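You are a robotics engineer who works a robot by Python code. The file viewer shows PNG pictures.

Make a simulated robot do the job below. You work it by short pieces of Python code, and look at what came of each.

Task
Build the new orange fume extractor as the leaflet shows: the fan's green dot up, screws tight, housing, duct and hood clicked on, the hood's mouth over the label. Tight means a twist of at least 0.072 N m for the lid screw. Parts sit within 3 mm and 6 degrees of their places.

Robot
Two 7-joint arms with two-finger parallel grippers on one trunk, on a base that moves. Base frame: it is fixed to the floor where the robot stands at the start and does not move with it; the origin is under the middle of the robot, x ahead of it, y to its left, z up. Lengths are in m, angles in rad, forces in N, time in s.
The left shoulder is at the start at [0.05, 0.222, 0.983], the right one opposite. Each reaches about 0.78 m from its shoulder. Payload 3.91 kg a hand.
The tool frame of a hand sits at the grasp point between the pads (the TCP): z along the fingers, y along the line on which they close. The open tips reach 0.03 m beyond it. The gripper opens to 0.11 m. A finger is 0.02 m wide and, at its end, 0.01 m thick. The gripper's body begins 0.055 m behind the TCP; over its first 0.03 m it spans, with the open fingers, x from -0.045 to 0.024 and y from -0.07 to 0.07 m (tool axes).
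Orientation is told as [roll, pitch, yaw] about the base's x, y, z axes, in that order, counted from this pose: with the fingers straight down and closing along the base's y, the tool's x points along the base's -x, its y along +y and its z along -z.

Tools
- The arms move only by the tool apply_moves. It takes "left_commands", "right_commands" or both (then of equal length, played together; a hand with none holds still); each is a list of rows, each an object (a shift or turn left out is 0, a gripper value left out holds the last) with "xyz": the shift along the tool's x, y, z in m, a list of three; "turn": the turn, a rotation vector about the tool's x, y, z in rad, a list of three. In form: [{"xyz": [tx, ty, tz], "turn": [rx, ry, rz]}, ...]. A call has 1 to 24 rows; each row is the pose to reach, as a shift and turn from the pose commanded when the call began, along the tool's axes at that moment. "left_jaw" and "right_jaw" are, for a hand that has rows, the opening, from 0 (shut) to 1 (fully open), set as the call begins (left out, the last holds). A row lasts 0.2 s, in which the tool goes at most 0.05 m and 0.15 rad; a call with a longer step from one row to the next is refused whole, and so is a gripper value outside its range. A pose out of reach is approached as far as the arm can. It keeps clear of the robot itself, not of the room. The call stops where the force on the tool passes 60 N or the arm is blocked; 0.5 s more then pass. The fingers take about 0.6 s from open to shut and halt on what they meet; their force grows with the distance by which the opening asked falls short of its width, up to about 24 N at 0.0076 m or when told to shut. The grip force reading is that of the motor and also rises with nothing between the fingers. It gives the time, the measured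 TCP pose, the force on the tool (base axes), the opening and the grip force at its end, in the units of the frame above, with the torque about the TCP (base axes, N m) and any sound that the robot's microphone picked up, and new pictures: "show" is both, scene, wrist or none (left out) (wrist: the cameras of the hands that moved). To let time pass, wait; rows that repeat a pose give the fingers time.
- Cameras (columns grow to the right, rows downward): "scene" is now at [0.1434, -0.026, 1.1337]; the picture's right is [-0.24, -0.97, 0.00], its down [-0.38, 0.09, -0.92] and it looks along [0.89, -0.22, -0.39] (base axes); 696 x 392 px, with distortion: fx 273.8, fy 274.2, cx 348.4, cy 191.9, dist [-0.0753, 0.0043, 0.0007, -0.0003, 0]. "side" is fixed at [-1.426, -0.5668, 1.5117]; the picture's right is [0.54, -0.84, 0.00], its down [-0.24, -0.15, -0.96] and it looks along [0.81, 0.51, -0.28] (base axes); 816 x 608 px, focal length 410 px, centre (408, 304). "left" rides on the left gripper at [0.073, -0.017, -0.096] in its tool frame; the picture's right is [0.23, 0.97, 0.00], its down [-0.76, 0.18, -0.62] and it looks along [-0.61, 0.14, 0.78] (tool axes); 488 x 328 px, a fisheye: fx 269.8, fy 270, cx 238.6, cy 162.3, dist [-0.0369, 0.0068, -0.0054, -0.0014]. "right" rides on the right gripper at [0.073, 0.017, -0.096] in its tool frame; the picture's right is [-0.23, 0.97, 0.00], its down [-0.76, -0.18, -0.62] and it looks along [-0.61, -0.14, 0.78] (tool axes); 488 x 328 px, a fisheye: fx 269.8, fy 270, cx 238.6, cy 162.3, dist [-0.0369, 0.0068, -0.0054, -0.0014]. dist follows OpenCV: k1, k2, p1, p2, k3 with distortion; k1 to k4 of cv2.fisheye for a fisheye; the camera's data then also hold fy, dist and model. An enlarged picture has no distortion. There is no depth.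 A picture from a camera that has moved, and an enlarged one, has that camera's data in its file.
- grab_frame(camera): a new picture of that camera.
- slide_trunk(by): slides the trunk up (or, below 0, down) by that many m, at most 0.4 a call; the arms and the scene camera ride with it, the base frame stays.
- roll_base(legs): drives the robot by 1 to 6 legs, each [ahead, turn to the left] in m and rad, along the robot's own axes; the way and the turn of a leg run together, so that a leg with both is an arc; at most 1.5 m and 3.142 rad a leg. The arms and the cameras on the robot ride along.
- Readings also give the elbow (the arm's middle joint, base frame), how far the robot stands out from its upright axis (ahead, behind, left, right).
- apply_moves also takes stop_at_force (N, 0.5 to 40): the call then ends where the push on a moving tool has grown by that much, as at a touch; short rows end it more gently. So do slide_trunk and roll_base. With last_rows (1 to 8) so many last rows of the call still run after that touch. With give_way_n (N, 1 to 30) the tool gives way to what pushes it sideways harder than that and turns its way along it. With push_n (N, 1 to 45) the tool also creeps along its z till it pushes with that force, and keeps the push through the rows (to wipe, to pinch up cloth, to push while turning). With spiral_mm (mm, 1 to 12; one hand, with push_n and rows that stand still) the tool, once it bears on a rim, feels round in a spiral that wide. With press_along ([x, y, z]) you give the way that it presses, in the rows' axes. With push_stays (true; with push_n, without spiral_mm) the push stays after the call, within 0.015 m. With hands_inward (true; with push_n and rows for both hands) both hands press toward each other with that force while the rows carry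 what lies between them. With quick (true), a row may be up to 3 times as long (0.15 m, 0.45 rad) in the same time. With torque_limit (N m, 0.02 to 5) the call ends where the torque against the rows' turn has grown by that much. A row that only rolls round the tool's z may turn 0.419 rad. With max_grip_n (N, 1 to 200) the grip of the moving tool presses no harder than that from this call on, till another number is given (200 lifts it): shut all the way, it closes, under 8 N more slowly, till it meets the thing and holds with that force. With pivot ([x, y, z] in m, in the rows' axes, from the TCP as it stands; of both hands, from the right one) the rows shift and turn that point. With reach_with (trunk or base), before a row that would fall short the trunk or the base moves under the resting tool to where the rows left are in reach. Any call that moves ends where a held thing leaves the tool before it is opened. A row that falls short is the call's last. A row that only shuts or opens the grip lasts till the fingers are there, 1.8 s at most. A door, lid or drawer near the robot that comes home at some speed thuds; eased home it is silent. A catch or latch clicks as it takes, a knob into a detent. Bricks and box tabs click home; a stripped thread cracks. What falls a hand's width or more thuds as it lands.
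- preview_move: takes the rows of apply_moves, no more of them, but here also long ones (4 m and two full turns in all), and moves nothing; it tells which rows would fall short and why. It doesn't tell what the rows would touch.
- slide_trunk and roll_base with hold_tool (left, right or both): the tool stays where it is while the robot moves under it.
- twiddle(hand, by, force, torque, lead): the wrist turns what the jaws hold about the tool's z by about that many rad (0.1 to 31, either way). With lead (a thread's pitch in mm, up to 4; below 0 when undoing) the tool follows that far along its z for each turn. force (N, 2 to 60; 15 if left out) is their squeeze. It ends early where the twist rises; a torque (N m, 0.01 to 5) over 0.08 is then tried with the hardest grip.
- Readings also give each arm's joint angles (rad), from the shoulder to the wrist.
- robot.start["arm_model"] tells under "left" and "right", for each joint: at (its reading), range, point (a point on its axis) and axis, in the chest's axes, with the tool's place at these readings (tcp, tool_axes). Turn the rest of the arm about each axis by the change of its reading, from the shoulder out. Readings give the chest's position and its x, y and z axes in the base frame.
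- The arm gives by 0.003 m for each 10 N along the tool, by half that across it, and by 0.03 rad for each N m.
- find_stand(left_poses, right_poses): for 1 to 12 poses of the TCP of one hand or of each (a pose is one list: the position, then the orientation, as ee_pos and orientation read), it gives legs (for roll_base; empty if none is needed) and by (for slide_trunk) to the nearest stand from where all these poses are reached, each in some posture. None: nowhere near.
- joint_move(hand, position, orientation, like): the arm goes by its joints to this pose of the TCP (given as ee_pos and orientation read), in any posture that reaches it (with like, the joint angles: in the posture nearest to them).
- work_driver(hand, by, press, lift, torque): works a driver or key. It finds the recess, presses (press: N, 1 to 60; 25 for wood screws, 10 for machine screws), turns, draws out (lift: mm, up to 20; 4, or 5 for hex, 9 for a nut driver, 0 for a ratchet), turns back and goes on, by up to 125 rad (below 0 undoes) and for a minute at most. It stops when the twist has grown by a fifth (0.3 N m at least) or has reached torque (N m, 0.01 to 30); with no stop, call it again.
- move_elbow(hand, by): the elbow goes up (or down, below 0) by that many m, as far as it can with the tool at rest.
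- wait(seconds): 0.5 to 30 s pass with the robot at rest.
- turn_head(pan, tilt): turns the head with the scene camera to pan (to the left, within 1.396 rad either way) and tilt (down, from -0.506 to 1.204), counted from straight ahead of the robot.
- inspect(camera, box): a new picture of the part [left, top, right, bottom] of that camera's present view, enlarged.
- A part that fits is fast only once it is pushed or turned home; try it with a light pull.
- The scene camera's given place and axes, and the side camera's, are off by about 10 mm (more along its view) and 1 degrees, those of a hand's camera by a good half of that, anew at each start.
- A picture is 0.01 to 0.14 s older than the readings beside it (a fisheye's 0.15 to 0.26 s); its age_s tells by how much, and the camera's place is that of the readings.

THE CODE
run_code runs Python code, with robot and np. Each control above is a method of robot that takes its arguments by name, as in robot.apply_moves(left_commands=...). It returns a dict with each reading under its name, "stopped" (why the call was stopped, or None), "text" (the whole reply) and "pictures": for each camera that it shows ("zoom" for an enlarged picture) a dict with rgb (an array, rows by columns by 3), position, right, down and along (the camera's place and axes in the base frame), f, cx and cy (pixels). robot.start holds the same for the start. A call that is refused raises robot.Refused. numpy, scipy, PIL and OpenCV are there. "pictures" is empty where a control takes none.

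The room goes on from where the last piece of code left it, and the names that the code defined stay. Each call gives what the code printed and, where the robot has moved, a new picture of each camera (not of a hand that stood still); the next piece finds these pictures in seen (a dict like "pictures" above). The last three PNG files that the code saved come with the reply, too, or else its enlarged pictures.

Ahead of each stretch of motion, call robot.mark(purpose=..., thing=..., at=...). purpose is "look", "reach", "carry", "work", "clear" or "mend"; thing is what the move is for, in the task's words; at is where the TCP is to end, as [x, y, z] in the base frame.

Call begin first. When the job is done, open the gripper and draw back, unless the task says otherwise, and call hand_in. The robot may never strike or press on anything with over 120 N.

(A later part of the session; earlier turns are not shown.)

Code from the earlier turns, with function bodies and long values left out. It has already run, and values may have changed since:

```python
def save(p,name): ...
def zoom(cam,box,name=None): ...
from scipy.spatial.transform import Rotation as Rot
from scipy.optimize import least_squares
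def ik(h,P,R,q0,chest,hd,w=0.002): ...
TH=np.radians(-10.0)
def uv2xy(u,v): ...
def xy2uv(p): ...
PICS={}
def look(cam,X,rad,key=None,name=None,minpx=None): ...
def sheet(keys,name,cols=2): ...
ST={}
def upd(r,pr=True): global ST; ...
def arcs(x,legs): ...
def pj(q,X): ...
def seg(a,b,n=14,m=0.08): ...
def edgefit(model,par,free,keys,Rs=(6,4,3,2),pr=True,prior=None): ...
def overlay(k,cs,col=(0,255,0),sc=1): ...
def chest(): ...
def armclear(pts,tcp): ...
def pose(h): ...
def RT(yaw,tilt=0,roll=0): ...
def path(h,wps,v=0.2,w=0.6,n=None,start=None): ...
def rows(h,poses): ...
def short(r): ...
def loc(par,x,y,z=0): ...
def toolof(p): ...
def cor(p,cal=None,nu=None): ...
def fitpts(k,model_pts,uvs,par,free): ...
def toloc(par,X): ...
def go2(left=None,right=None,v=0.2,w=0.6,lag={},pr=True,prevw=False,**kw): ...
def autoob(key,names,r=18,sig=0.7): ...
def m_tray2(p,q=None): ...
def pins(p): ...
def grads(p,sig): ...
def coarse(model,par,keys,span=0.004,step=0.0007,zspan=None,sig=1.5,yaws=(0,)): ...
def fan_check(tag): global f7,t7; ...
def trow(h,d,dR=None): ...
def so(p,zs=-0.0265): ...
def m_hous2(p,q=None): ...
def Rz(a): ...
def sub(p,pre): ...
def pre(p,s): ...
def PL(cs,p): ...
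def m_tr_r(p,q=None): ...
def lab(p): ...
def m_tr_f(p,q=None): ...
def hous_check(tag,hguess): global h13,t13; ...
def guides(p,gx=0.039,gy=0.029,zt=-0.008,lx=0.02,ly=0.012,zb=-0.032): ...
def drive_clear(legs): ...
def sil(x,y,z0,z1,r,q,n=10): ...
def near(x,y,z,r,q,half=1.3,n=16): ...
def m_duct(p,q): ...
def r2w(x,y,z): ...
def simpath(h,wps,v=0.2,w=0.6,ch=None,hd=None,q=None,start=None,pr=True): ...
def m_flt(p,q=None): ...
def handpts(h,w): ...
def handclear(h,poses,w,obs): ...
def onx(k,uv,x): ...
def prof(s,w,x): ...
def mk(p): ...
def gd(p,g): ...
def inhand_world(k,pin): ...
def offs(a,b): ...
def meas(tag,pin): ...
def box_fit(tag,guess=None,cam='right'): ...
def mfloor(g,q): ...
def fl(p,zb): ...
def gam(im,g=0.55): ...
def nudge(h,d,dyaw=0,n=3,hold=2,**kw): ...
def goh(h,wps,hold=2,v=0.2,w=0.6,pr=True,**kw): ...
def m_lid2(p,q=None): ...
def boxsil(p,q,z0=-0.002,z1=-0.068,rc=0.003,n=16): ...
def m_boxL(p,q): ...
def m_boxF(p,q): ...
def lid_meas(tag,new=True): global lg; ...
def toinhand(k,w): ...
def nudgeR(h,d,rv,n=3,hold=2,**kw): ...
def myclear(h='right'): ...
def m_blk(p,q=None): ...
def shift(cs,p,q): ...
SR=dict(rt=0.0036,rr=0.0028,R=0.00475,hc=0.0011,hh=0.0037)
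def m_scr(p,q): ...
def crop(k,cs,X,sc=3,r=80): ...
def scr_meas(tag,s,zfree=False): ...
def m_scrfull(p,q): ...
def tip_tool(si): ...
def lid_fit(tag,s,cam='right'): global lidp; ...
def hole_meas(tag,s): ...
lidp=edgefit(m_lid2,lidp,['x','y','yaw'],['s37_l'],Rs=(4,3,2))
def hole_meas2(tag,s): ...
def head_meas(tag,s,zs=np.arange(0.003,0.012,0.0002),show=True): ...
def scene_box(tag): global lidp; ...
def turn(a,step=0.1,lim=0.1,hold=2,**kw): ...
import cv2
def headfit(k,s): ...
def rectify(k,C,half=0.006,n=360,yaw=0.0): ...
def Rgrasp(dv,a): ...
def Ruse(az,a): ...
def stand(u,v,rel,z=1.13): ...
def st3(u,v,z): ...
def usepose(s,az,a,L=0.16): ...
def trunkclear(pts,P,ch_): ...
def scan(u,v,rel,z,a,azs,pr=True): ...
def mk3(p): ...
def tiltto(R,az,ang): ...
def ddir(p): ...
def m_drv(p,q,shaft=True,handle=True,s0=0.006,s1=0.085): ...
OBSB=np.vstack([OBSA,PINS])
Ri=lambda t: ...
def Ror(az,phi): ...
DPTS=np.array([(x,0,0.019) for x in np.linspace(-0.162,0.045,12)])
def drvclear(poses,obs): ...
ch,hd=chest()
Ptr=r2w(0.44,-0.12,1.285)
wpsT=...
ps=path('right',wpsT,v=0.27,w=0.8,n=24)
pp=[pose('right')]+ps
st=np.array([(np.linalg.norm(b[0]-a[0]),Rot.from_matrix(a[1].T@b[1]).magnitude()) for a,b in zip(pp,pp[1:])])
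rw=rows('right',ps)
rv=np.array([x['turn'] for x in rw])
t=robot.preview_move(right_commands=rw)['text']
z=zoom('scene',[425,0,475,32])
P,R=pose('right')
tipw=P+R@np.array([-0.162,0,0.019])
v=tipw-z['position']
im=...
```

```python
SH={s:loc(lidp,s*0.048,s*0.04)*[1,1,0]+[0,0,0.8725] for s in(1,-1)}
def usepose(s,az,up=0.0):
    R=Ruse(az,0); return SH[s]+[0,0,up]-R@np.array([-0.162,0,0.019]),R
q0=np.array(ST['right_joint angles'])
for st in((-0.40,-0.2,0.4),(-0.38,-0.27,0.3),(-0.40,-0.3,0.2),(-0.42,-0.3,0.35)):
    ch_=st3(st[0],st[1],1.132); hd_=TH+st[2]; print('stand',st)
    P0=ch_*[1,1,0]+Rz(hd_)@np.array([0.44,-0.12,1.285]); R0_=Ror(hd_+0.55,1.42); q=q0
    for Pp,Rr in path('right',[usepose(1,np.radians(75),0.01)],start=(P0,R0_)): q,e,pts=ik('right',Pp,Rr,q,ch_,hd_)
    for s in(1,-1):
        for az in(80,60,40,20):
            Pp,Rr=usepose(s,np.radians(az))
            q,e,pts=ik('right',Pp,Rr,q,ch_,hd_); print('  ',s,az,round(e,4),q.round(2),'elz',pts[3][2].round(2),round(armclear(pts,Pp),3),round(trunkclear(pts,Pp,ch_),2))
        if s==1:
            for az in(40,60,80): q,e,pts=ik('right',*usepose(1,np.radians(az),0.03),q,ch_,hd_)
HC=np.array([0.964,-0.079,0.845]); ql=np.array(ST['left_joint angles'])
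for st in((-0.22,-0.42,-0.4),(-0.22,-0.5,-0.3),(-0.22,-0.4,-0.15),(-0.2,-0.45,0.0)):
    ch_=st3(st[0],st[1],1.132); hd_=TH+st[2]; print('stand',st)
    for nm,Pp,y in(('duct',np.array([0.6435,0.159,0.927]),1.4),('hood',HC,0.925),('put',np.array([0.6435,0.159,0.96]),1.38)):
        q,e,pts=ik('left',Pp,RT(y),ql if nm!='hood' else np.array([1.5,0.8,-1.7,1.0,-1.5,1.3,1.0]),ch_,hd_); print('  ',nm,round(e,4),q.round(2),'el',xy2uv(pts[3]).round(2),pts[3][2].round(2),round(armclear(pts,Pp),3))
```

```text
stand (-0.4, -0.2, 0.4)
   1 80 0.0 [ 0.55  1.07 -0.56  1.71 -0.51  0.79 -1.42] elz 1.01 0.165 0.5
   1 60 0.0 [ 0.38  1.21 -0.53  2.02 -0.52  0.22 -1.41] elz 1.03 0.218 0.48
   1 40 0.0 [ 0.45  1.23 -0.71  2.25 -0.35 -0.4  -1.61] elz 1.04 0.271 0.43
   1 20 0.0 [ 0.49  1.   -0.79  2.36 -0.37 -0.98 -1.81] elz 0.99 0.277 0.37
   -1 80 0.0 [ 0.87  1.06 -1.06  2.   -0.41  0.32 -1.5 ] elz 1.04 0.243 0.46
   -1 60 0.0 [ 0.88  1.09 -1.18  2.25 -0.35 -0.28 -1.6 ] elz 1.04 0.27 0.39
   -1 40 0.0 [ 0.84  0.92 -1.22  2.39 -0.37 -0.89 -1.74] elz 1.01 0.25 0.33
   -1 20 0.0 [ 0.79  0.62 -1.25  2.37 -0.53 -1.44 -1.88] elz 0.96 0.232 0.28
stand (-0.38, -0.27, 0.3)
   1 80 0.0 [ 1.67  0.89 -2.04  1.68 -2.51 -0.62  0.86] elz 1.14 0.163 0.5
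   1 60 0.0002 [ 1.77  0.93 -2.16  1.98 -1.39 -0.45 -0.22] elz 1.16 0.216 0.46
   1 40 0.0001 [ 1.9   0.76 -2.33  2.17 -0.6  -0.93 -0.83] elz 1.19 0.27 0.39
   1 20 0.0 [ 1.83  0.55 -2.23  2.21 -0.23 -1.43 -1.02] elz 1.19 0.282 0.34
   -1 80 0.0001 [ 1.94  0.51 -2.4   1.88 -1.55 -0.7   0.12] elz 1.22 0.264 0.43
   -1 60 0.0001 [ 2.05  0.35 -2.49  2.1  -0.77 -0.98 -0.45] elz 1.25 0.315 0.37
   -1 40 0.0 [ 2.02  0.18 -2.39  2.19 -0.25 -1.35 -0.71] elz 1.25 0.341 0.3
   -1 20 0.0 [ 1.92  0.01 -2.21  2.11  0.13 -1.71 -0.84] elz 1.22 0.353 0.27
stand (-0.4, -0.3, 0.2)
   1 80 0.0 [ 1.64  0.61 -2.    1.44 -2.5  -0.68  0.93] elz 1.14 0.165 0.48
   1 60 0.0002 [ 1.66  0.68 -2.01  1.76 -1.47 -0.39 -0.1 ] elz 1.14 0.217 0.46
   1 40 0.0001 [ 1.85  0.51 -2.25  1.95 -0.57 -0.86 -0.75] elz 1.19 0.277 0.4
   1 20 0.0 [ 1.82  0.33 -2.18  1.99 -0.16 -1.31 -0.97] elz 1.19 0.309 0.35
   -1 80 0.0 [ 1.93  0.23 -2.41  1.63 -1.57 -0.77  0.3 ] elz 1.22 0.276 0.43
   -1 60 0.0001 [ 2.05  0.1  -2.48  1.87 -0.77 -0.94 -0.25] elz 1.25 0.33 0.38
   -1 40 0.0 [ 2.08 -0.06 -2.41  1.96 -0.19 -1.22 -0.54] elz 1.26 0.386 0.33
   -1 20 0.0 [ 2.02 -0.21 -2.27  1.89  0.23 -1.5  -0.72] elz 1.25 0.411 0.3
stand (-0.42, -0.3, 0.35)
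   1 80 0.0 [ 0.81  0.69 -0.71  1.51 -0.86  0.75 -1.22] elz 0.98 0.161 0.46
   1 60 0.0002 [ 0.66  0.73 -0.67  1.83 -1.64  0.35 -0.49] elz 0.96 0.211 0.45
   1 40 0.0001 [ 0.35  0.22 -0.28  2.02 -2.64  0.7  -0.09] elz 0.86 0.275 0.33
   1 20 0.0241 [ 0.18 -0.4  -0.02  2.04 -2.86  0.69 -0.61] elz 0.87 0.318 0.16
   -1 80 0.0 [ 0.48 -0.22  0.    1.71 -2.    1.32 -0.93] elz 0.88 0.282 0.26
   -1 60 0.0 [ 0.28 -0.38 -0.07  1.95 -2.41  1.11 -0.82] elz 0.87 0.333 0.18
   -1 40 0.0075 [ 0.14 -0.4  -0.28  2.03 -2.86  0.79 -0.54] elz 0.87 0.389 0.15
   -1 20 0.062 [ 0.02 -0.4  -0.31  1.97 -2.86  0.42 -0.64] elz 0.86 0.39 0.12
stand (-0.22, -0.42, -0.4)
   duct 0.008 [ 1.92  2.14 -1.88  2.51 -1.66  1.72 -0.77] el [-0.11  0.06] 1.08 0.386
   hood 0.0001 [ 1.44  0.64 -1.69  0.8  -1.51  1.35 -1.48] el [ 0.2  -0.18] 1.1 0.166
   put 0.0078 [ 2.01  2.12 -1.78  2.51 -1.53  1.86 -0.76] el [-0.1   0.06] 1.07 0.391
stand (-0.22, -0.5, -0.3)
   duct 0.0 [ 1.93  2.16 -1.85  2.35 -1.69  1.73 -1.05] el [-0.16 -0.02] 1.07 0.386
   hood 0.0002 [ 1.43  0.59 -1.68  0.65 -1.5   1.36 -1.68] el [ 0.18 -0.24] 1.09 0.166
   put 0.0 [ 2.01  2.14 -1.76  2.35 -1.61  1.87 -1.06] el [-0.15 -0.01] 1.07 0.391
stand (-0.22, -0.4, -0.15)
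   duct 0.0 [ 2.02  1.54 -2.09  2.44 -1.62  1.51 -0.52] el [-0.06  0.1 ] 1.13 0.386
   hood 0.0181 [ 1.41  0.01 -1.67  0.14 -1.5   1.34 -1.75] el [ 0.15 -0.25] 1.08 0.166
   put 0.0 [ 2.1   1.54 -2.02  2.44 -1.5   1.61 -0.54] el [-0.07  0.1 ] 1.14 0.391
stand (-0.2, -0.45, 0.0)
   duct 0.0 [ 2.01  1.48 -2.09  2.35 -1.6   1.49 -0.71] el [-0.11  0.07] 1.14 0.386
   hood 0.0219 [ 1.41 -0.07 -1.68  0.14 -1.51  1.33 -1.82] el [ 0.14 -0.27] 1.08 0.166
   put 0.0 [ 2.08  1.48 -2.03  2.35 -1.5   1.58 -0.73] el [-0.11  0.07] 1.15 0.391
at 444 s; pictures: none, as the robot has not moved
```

```python
ch,hd=chest(); x0=np.array([ch[0],ch[1],hd]); xt=np.r_[uv2xy(-0.40,-0.22),TH+0.38]
def mk3(p): return [[-0.2,p[0]],[p[1],0.0],[0.14,xt[2]-hd-p[0]]]
s=least_squares(lambda p:(arcs(x0,mk3(p))-xt)[:2],[1.3,0.7]); legs=np.round(mk3(s.x),3).tolist(); print(legs); drive_clear(legs)
def sweep(legs):
    ch,hd=chest(); x=np.array([ch[0],ch[1],hd]); Rc=Rz(hd); out=[]
    P,R=pose('right'); Dl=((DPTS@R.T+P)-ch*[1,1,0])@Rc
    Hl={h:((handpts(h,0.046)@pose(h)[1].T+pose(h)[0])-ch*[1,1,0])@Rc for h in('left','right')}
    body=np.array([[-0.29,0.13,1],[-0.29,-0.13,1],[0,0.58,1.16],[0.2,-0.54,1.2]])
    for s,t in legs:
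        m=[9,9,9,0,0]
        for a in np.linspace(0,1,15):
            y=arcs(x,[[s*a,t*a]]); W=lambda X:X@Rz(y[2]).T+[y[0],y[1],0]
            for i,X in enumerate((Dl,Hl['right'],Hl['left'])): m[i]=min(m[i],np.linalg.norm(W(X)[:,None]-OBSB[None],axis=2).min())
            b=xy2uv(W(body)); m[3]=min(m[3],b[:,1].min()); m[4]=min(m[4],b[:2,0].min())
        x=arcs(x,[[s,t]]); print('driver, right, left hand clearance; most right v; rear u',np.round(m,3))
sweep(legs)
```

```text
[[-0.2, 1.345], [0.736, 0.0], [0.14, -1.398]]
[ 0.0855 -0.6732  1.6042] [-0.3092 -1.0539] 0.147
[0.0609 0.0624 1.6042] [-0.4611 -0.3338] 0.147
[0.1405 0.1638 0.2062] [-0.4004 -0.2201] 0.147
driver, right, left hand clearance; most right v; rear u [ 0.065  0.188  0.256 -1.364 -0.566]
driver, right, left hand clearance; most right v; rear u [ 0.507  0.413  0.69  -1.364 -0.528]
driver, right, left hand clearance; most right v; rear u [ 0.372  0.376  0.629 -0.647 -0.733]
at 444 s; pictures: none, as the robot has not moved
```

```python
robot.mark(purpose='carry',thing='screwdriver',at=list(usepose(1,np.radians(72),0.01)[0]))
r=upd(robot.roll_base(legs=legs),False); short(r); ch,hd=chest(); print(xy2uv(ch),hd-TH,myclear())
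scene_box('s68')
z=zoom('scene',[420,0,480,36]); z['cam']='scene'; PICS['s68_bit']=z
look('side',loc(lidp,0,0,0.02),0.1,'d68','a.png')
```

```text
t 455.0 stopped: None
  > stops so far: 2
  left [0.3399, 0.4823, 1.0026] [0.006, -0.002, 1.903] F [-0.4, -0.3, 0.2] T [-0.04, 0.0, 0.03] w 0.0455 g 23.8 
     q [2.189, 1.424, -1.922, 2.484, -1.306, 1.665, -0.386] el [0.1358, 0.6823, 1.1634]
  right [0.5935, 0.1312, 1.2842] [0.008, 1.427, -2.379] F [-0.2, 0.3, -0.7] T [-0.02, -0.01, 0.02] w 0.033 g 24.2 
     q [1.995, 1.063, -1.297, 2.239, -2.046, 0.897, 0.981] el [0.426, -0.263, 1.2015]
  chest [0.14, 0.1594, 1.1306]
[-0.4001 -0.2245] 0.37843947364507335 0.34003313939035873
box by head camera [0.6443, 0.1592, -1.7523]
at 455 s; pictures: scene, right, left, side, b.png, a.png
```

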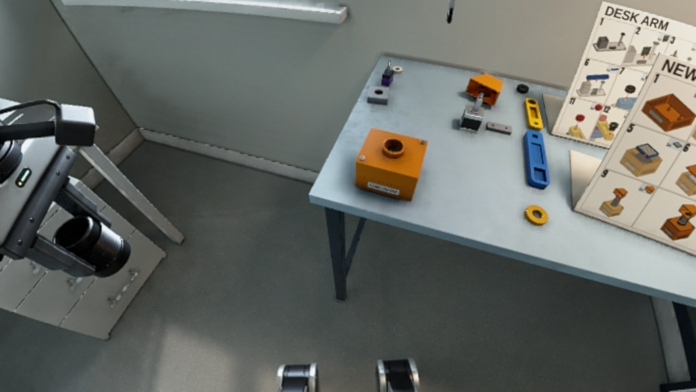

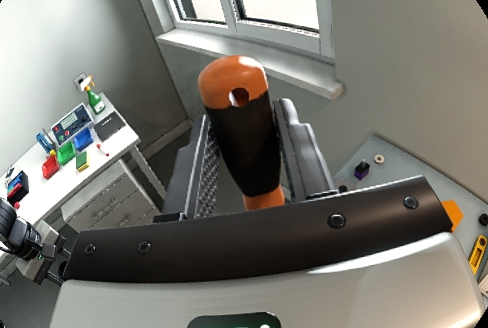

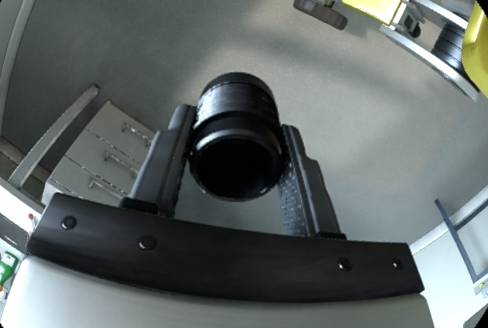

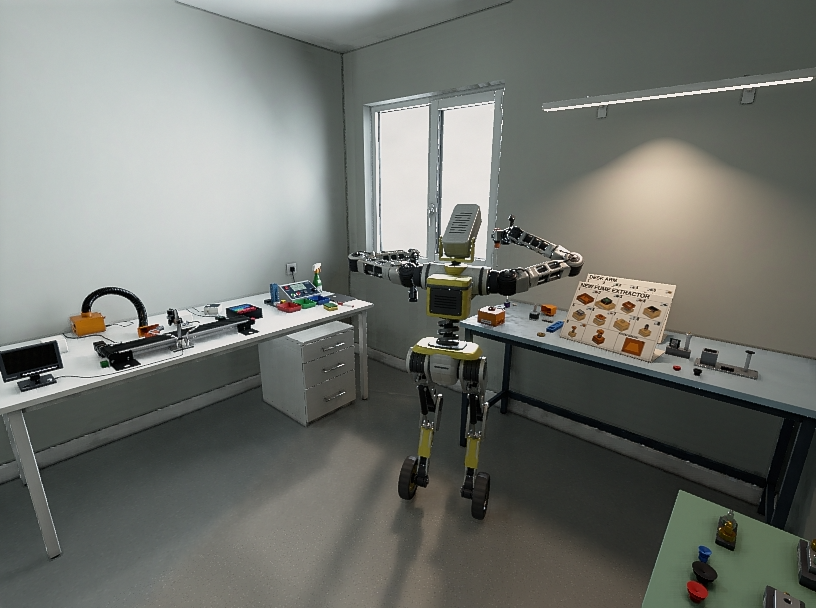

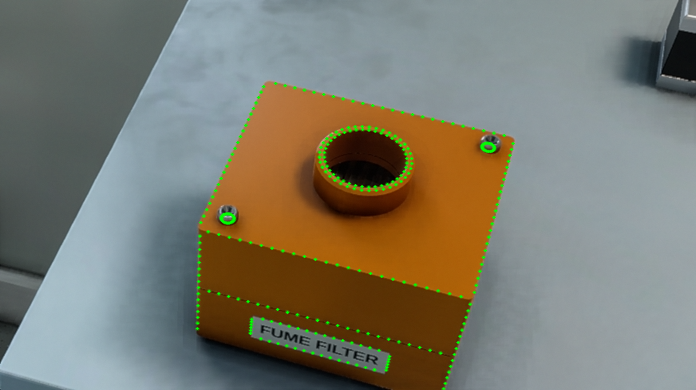

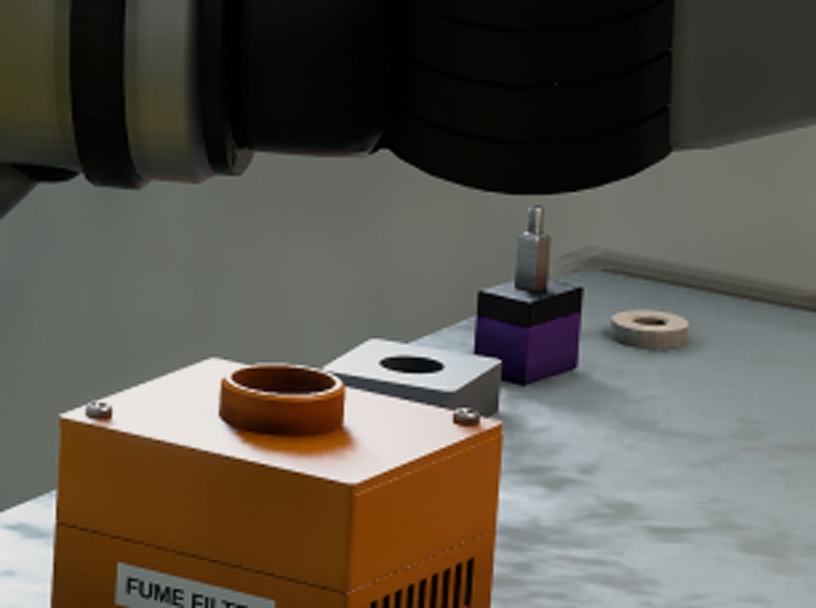

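```python
SH={s:loc(lidp,s*0.048,s*0.04)*[1,1,0]+[0,0,0.8755] for s in(1,-1)}
Ph,Rh=usepose(1,np.radians(73),0.010)
wps=[(Ph+[-0.02,0.005,0.09],Ror(np.radians(64),1.55)),(Ph,Rh)]
ps=path('right',wps,v=0.16,w=0.4); q=np.array(ST['right_joint angles'])
for Pp,Rr in ps:
    q,e,pts=ik('right',Pp,Rr,q,ch,hd); print(round(e,4),q.round(2),pts[3][2].round(2),round(armclear(pts,Pp),3))
print(handclear('right',ps,0.033,OBSB))
t=robot.preview_move(right_commands=rows('right',ps))['text']; print(t)
```

```text
0.0 [ 1.94  1.12 -1.31  2.25 -2.06  0.8   0.94] 1.19 0.338
0.0 [ 1.87  1.18 -1.34  2.25 -2.06  0.66  0.86] 1.17 0.337
0.0 [ 1.81  1.24 -1.39  2.24 -2.04  0.49  0.76] 1.16 0.338
0.0 [ 1.75  1.29 -1.47  2.2  -1.93  0.31  0.57] 1.15 0.324
0.0002 [ 1.63  1.31 -1.46  2.15 -1.54  0.18  0.08] 1.14 0.297
0.0002 [ 1.15  1.27 -1.03  2.08 -1.03  0.24 -0.58] 1.1 0.265
0.0001 [ 0.89  1.21 -0.82  2.01 -0.83  0.33 -0.89] 1.07 0.239
0.0 [ 0.75  1.14 -0.71  1.94 -0.73  0.42 -1.07] 1.04 0.216
0.0 [ 0.66  1.09 -0.65  1.87 -0.68  0.5  -1.19] 1.02 0.198
0.0 [ 0.62  1.04 -0.63  1.82 -0.66  0.56 -1.27] 1.01 0.185
[0.352 0.325 0.297 0.268 0.243 0.216 0.186 0.16  0.14  0.126]
every row is in reach
at 455 s; pictures: scene, side
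```

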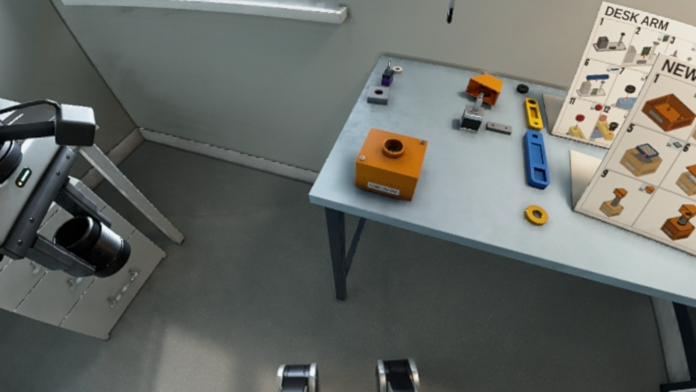

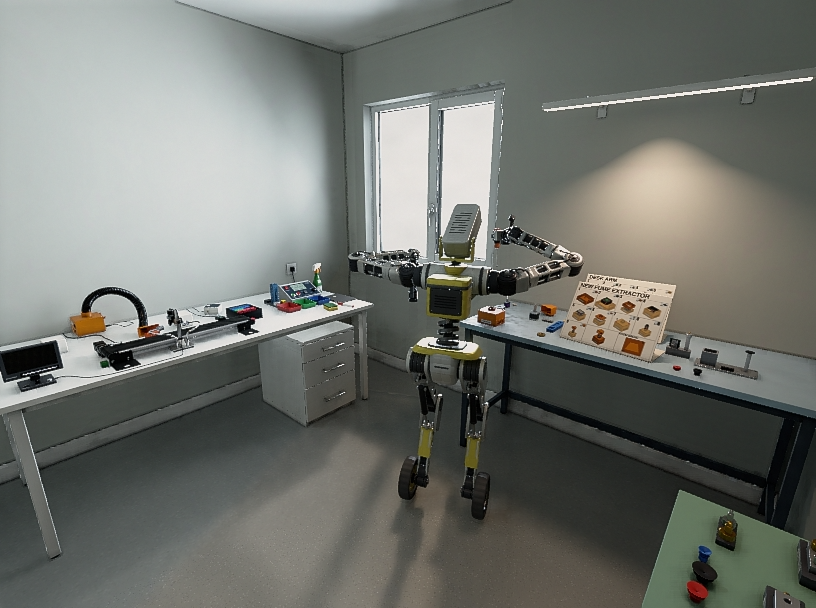

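```python
Ph,Rh=usepose(1,np.radians(73),0.014)
wps=[(Ph+[-0.02,0.005,0.09],Ror(np.radians(66),1.56)),(Ph,Rh)]
r=goh('right',wps,v=0.11,w=0.3,hold=2); print(myclear())
P,R=pose('right'); print(R.round(3))
look('scene',SH[1]+[0,0,0.008],0.02,'s69z'); look('scene',SH[1]+[0,0,0.09],0.13,'s69w'); look('side',SH[1]+[0,0,0.03],0.06,'d69z'); look('right',P+0.019*R[:,2],0.06,'r69_drv')
sheet(['s69z','s69w'],'a.png'); save(PICS['d69z'],'b.png')
```

```text
t 458.3 stopped: None
  > right joints allow a turn about the tool's z of: [5.411, -2.094]
  > stops so far: 2
  left [0.3402, 0.4823, 1.0026] [0.006, -0.002, 1.903] F [-0.2, -0.5, -0.3] T [-0.03, 0.01, 0.0] w 0.0455 g 23.4 
     q [2.189, 1.424, -1.922, 2.484, -1.306, 1.665, -0.386] el [0.1358, 0.6823, 1.1634]
  right [0.6703, 0.0864, 1.0518] [-2.894, 1.567, 1.522] F [-0.1, 0.3, -0.7] T [-0.02, 0.01, -0.02] w 0.033 g 23.8 
     q [0.723, 1.098, -0.768, 1.813, -0.492, 0.525, -1.388] el [0.3935, -0.2774, 1.0316]
  chest [0.1403, 0.1595, 1.1306]
0.1839525804376635
[[-0.     0.956  0.292]
 [-0.004 -0.292  0.956]
 [ 1.    -0.001  0.004]]
at 458 s; pictures: scene, right, side, a.png, b.png
```

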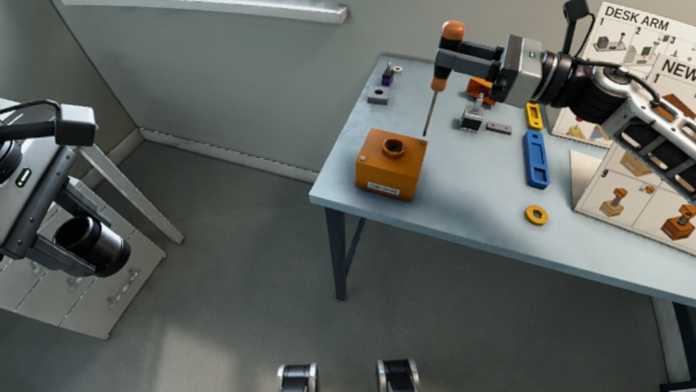

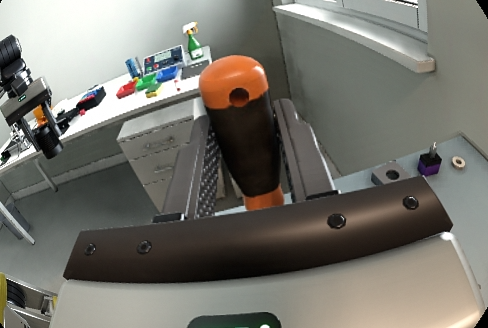

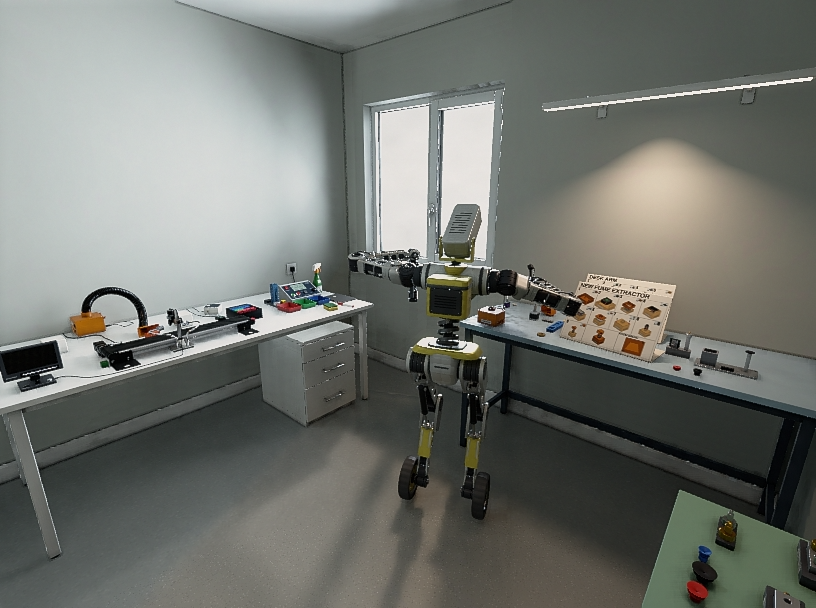

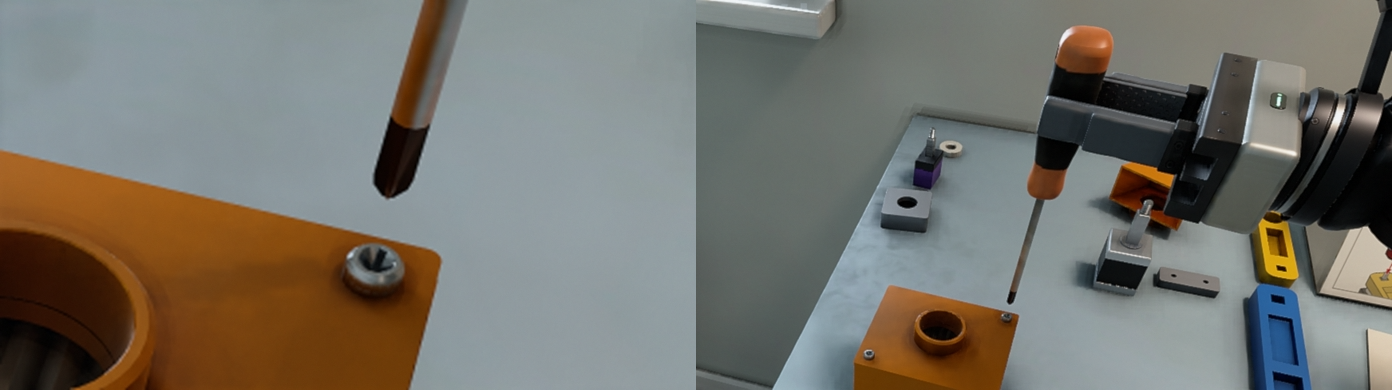

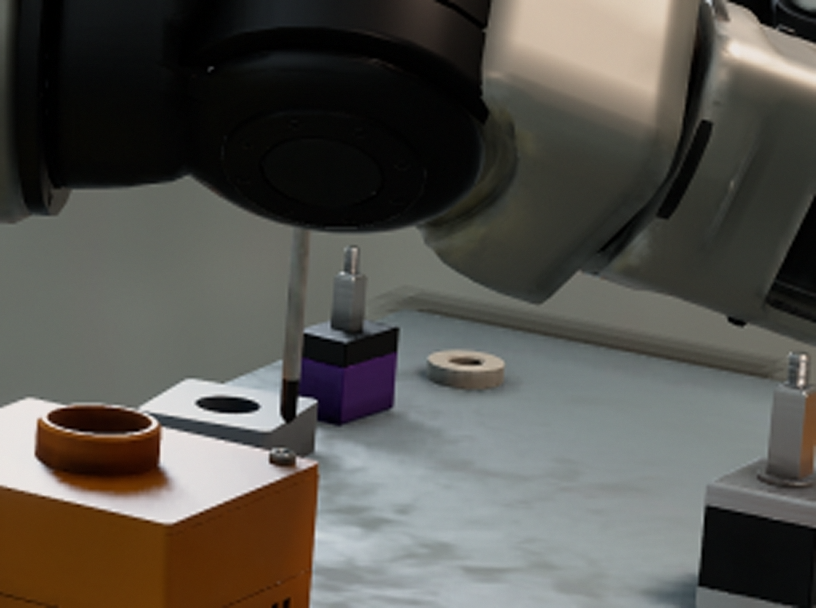

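```python
def reloff(H,*obs,w=None):
    """obs: (key, head px, tip px) -> tip - head"""
    def f(x):
        r=[]
        for k,uh,ut in obs:
            q=cor(PICS[k]); sc=np.linalg.norm(H-q['position'])/q['f']*1000
            r+=list(((pj(q,H+x)-pj(q,H))[0]-(np.array(ut)-uh))*sc*(0.5 if k[0]=='d' else 1))
        return r
    s=least_squares(f,[0,0,0.005]); print('tip - head',(1000*s.x).round(2),'res',s.fun.round(2)); return s.x
def cropz(k,c,h,sc=5):
    im=PICS[k]['rgb']; x0,y0=int(c[0]-h),int(c[1]-h); return cv2.resize(im[max(0,y0):y0+2*h,max(0,x0):x0+2*h],None,fx=sc,fy=sc,interpolation=cv2.INTER_CUBIC)
g=dict(SR,x=SH[1][0],y=SH[1][1],z=0.8755,yaw=0); g=coarse(m_scr,g,['s69z'],span=0.003,step=0.0002,zspan=0.00001,sig=0.8); g=edgefit(m_scr,g,['x','y'],['s69z'],Rs=(3,2,2),pr=False)
H=np.array([g['x'],g['y'],g['z']]); uh=pj(cor(PICS['s69z']),H)[0]; print(H,uh)
o=reloff(H,('s69z',uh,(389,196)),('d69z',(283,453),(288,421)))
P,R=pose('right'); print('tip in tool',R.T@(H+o-P))
sh=dict(x=H[0]+o[0],y=H[1]+o[1],z=H[2]+o[2],a=0,b=0,rs=0.0025)
def m_sh(p,q):
    d=np.array([p['a'],p['b'],1.]); N=np.array([p['x'],p['y'],p['z']]); n=np.cross(d,N-q['position']); n/=np.linalg.norm(n); s=np.linspace(0.006,0.092,40)
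    return [N+s[:,None]*d+g*p['rs']*n for g in(-1,1)]
sh=edgefit(m_sh,sh,['y','b'],['s69z','s69w'],Rs=(4,3,2))
sheet([overlay('s69z',lambda q:m_scr(g,q)+m_sh(sh,q)),overlay('s69w',lambda q:m_sh(sh,q))],'a.png'); save(cropz('d69z',(285,435),50,6),'b.png')
sheet(['r66_drv','r69_drv'],'c.png')
```

```text
[0.6747 0.1038 0.8755] [376.5505 259.4304]
tip - head [ 2.78  0.28 10.44] res [ 0.07 -0.06 -0.17  0.13]
tip in tool [-0.1659  0.0019  0.0184]
{'x': 0.6775, 'y': 0.1039, 'z': 0.8859, 'a': 0.0, 'b': 0.0002, 'rs': 0.0025} n 107 med 0.65
at 458 s; pictures: a.png, b.png, c.png
```

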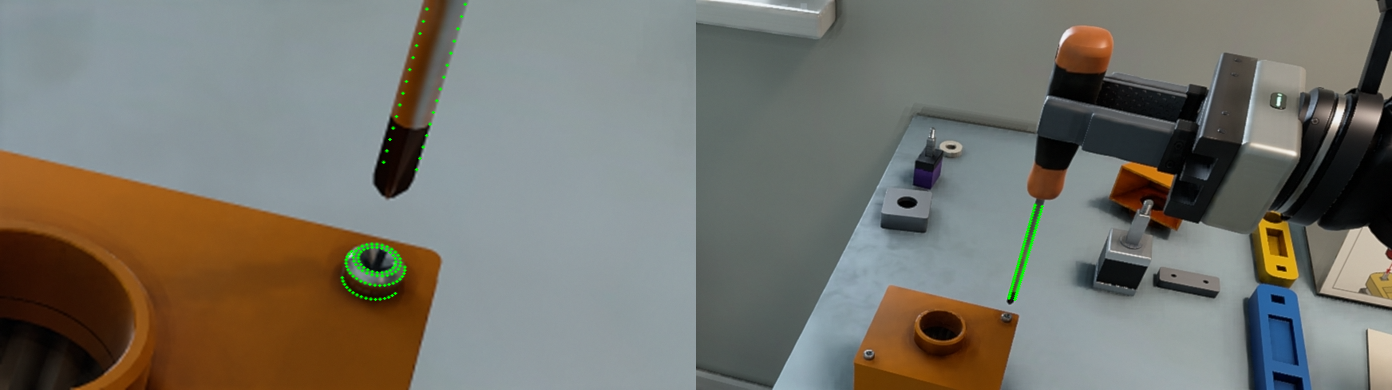

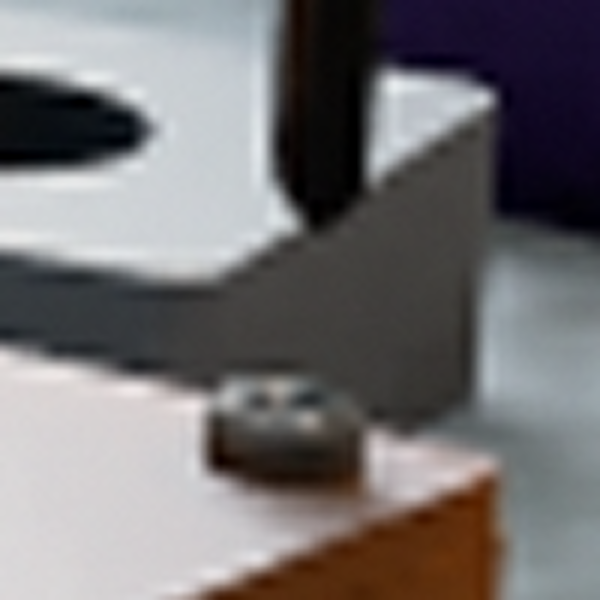

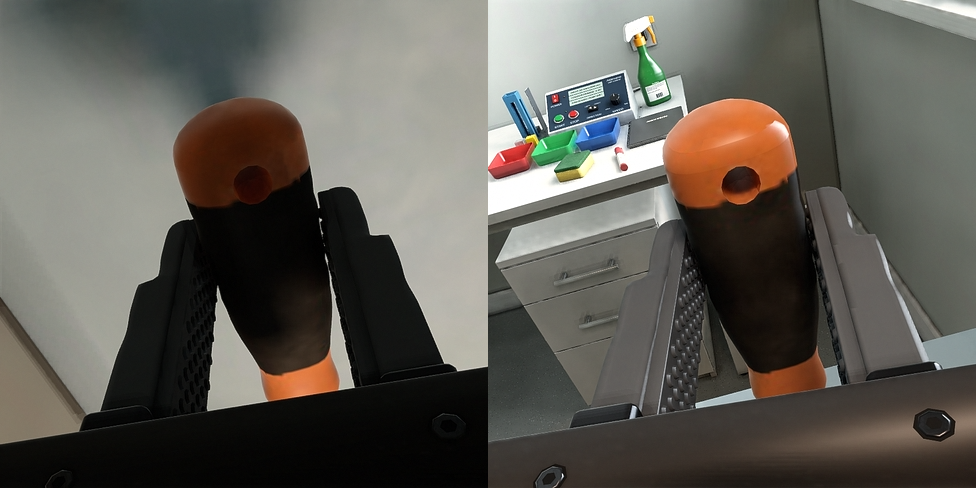

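```python
TIP=np.array([-0.1655,0.0015,0.0184])
robot.mark(purpose='work',thing='lid screw',at=list(SH[1]+[0,0,0.163]))
r=nudge('right',[-0.0022,-0.0003,-0.008],n=3,hold=2)
def tiplook(tag,s):
    look('scene',SH[s]+[0,0,0.004],0.015,'s'+tag); look('side',SH[s]+[0,0,0.005],0.04,'d'+tag)
    uv=pj(cor(PICS['d'+tag]),SH[s])[0]; print('side head px',uv.round(1))
    sheet(['s'+tag,cv2.resize(cropz('d'+tag,uv,65,6),(390,390),interpolation=cv2.INTER_AREA)],'a.png'); return uv
uv=tiplook('70',1)
```

```text
side head px [293.5 380.2]
at 459 s; pictures: scene, right, side, a.png
```

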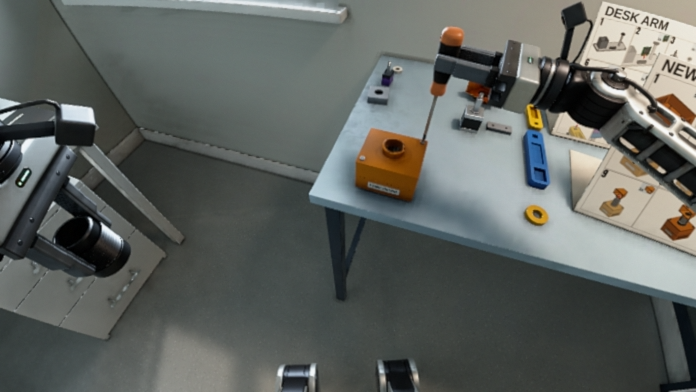

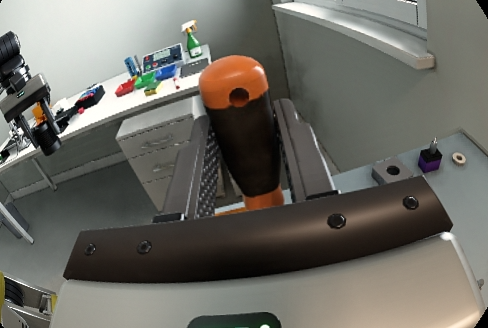

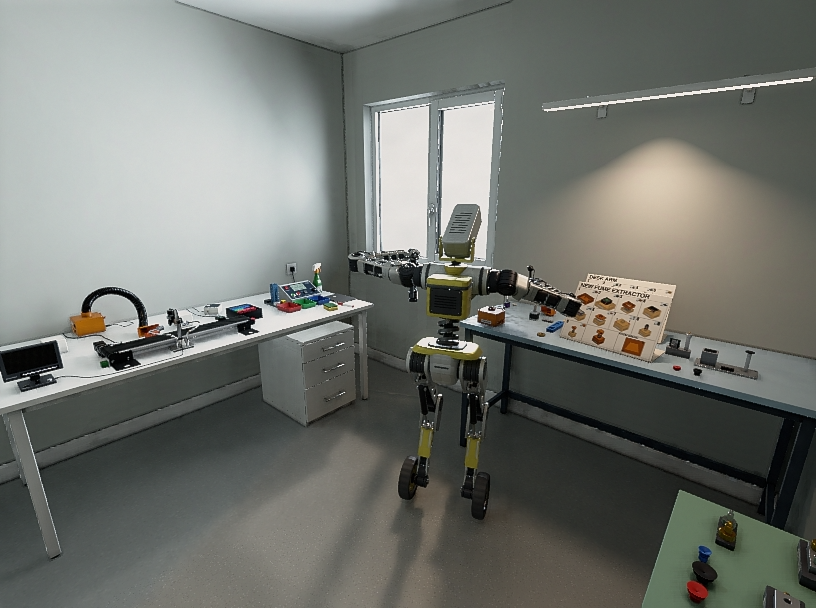

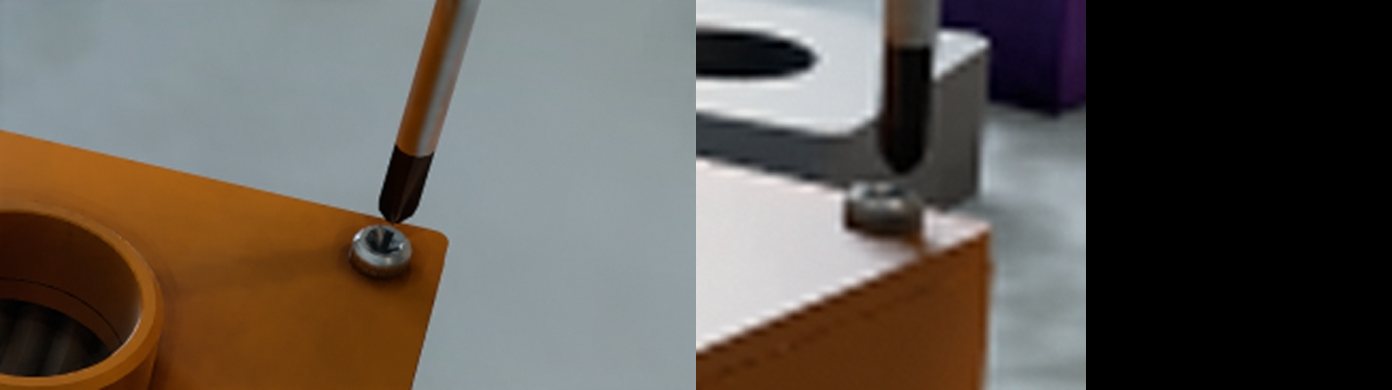

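```python
def headpx(k,s):
    g=dict(SR,x=SH[s][0],y=SH[s][1],z=0.8755,yaw=0); g=coarse(m_scr,g,[k],span=0.003,step=0.0002,zspan=0.00001,sig=0.8); g=edgefit(m_scr,g,['x','y'],[k],Rs=(3,2,2),pr=False)
    H=np.array([g['x'],g['y'],g['z']]); return H,pj(cor(PICS[k]),H)[0]
H,uh=headpx('s70',1); print(H,uh)
o=reloff(H,('s70',uh,(394,222)),('d70',np.array([885-696,195])/3,np.array([904-696,173])/3))
P,R=pose('right'); print(P,'tip in tool',R.T@(H+o-P)); print(R.round(3))
```

```text
[0.6747 0.1037 0.8755] [383.6149 240.8883]
tip - head [ 2.16 -1.17  2.14] res [ 0.04 -0.03 -0.09  0.06]
[0.6683 0.087  1.044 ] tip in tool [-0.1664  0.0037  0.0171]
[[-0.     0.956  0.295]
 [-0.002 -0.295  0.956]
 [ 1.    -0.     0.002]]
at 459 s; pictures: none, as the robot has not moved
```

```python
r=nudge('right',[-0.0017,0.0010,-0.0012],n=2,hold=2)
uv=tiplook('71',1); print(r['right_ee_pos'],r['right_mean force'])
```

```text
side head px [293.5 380.2]
[0.6663, 0.0871, 1.0432] [-0.18, -0.59, -0.76]
at 460 s; pictures: scene, side, a.png
```

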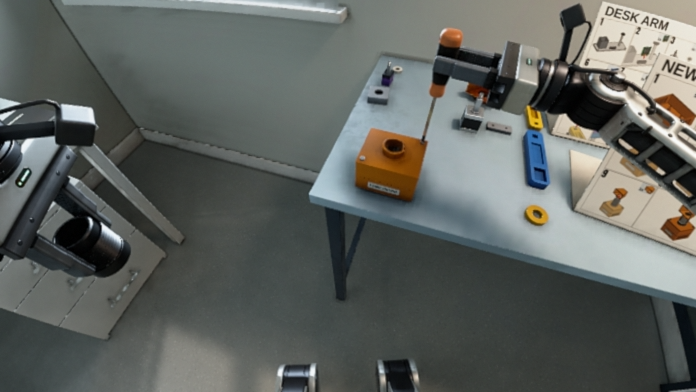

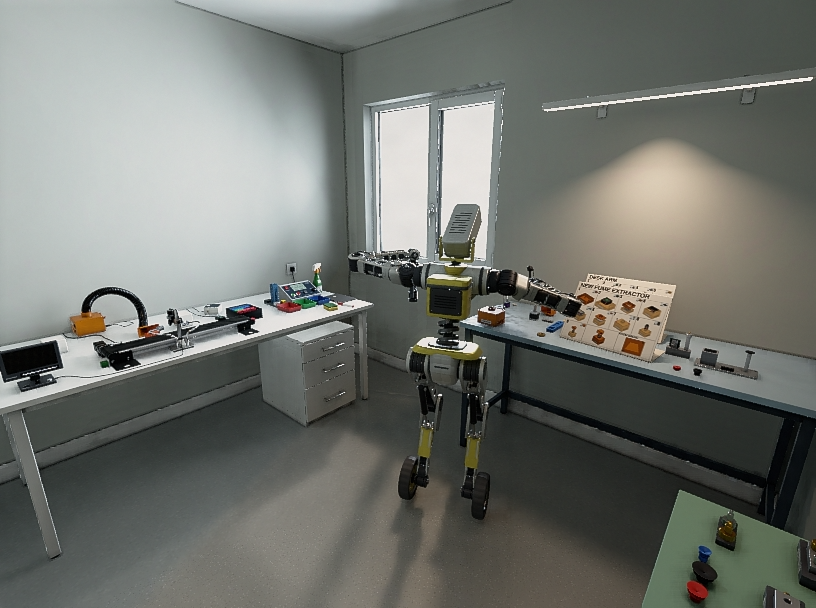

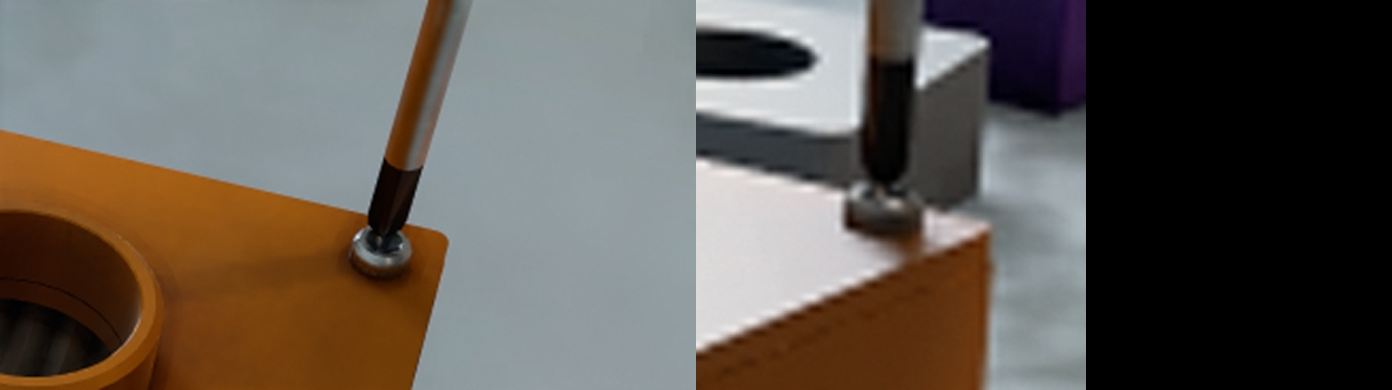

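```python
z0=ST['right_ee_pos'][2]
r=upd(robot.apply_moves(right_commands=[{'xyz':[0,0,0]}]*6,push_n=5,press_along=[-1,0,0],push_stays=True),False); short(r); print(r['right_mean force'],z0-r['right_ee_pos'][2])
uv=tiplook('72',1)
```

```text
t 461.7 stopped: None
  > right joints allow a turn about the tool's z of: [5.585, -2.094]
  > stops so far: 2
  left [0.3397, 0.4822, 1.0026] [0.004, -0.002, 1.903] F [0.5, 1.1, -1.5] T [0.0, 0.02, 0.02] w 0.0455 g 23.7 
     q [2.189, 1.424, -1.922, 2.484, -1.306, 1.665, -0.386] el [0.1358, 0.6823, 1.1634]
  right [0.6671, 0.0873, 1.0388] [-3.14, 1.566, 1.272] F [-1.1, -0.9, 4.0] T [-0.02, 0.08, 0.03] w 0.033 g 24.0 
     q [0.679, 1.091, -0.752, 1.819, -0.485, 0.52, -1.424] el [0.3897, -0.2792, 1.0233]
  chest [0.1397, 0.1594, 1.1306]
[-0.29, -0.75, 3.24] 0.0043999999999999595
side head px [293.5 380.2]
at 462 s; pictures: scene, right, side, a.png
```

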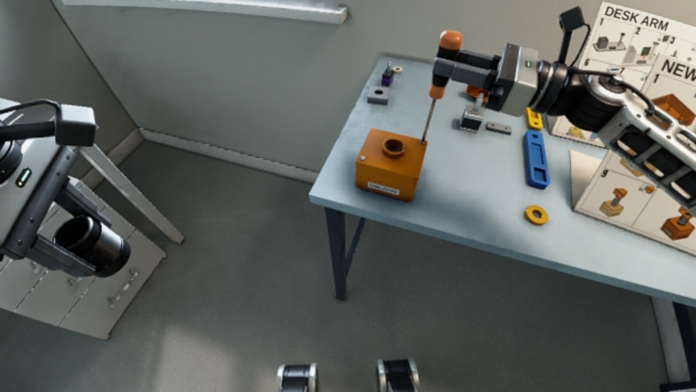

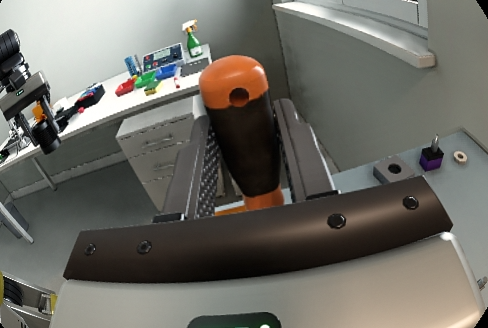

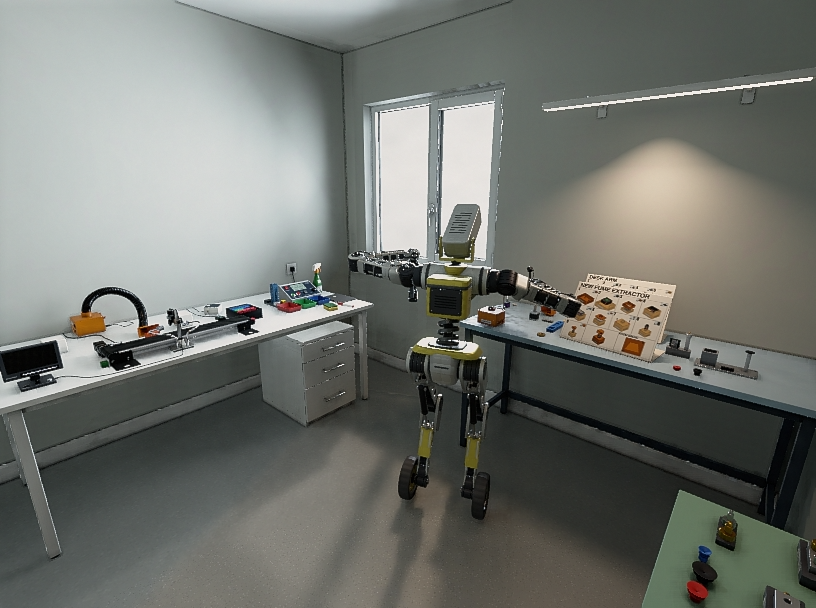

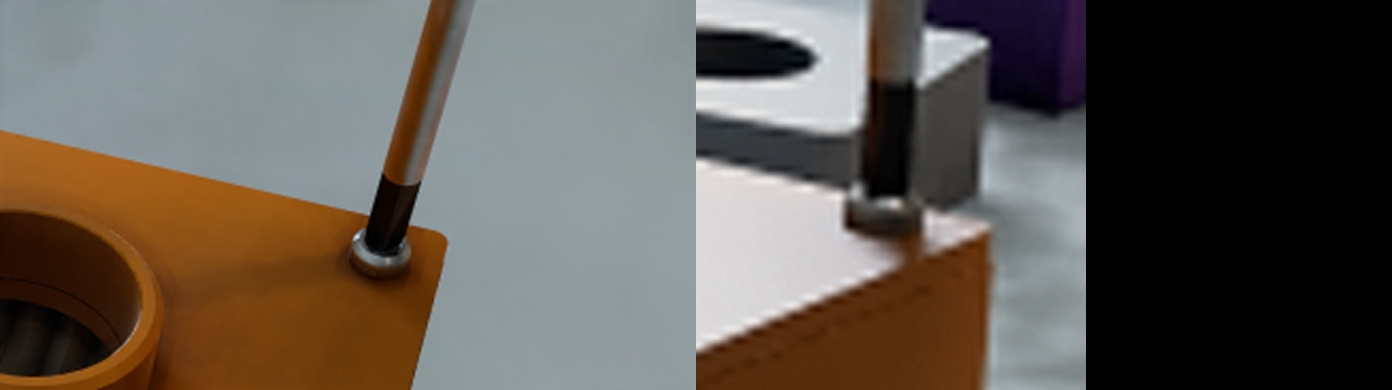

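```python
def axq(r):
    P,R=pose('right'); rr=R@TIP; F=np.array(r['right_ft_force']); T=np.array(r['right_ft_torque']); return (T-np.cross(rr*[1,1,0],F))[2]
def drive(a,lim=0.1,push=6,step=0.035,hold=1):
    n=int(np.ceil(abs(a)/step)); rw=[{'xyz':[0,0,0],'turn':[-a*(i+1)/n,0,0]} for i in range(n)]
    z0=ST['right_ee_pos'][2]; k={'torque_limit':lim} if lim else {}
    r=upd(robot.apply_moves(right_commands=rw+rw[-1:]*hold,pivot=[float(x) for x in TIP],push_n=push,press_along=[-1,0,0],push_stays=True,**k),False); short(r)
    P,R=pose('right'); print('az',np.degrees(np.arctan2(R[1,2],R[0,2])).round(1),'sank',round(1000*(z0-P[2]),1),'twist on axis',round(axq(r),3),'tip',(P+R@TIP).round(4),'lean',R[:2,0].round(3)); return r
r=drive(0.21)
uv=tiplook('73',1)
```

```text
t 463.5 stopped: None
  > right joints allow a turn about the tool's z of: [5.934, -2.269]
  > stops so far: 2
  left [0.3398, 0.4823, 1.0026] [0.004, -0.002, 1.903] F [0.1, -0.5, -0.4] T [-0.01, -0.01, 0.0] w 0.0455 g 23.6 
     q [2.189, 1.424, -1.922, 2.484, -1.306, 1.665, -0.386] el [0.1358, 0.6823, 1.1634]
  right [0.6646, 0.0894, 1.0386] [-2.832, 1.569, 1.37] F [-0.3, 1.1, 3.0] T [0.13, -0.05, -0.03] w 0.033 g 23.6 
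     q [0.649, 1.159, -0.803, 1.995, -0.534, 0.166, -1.374] el [0.3779, -0.2898, 1.0327]
  chest [0.1399, 0.1595, 1.1305]
az 60.8 sank 0.2 twist on axis -0.046 tip [0.675  0.105  0.8731] lean [-0.    -0.002]
side head px [293.5 380.2]
at 463 s; pictures: scene, right, side, a.png
```

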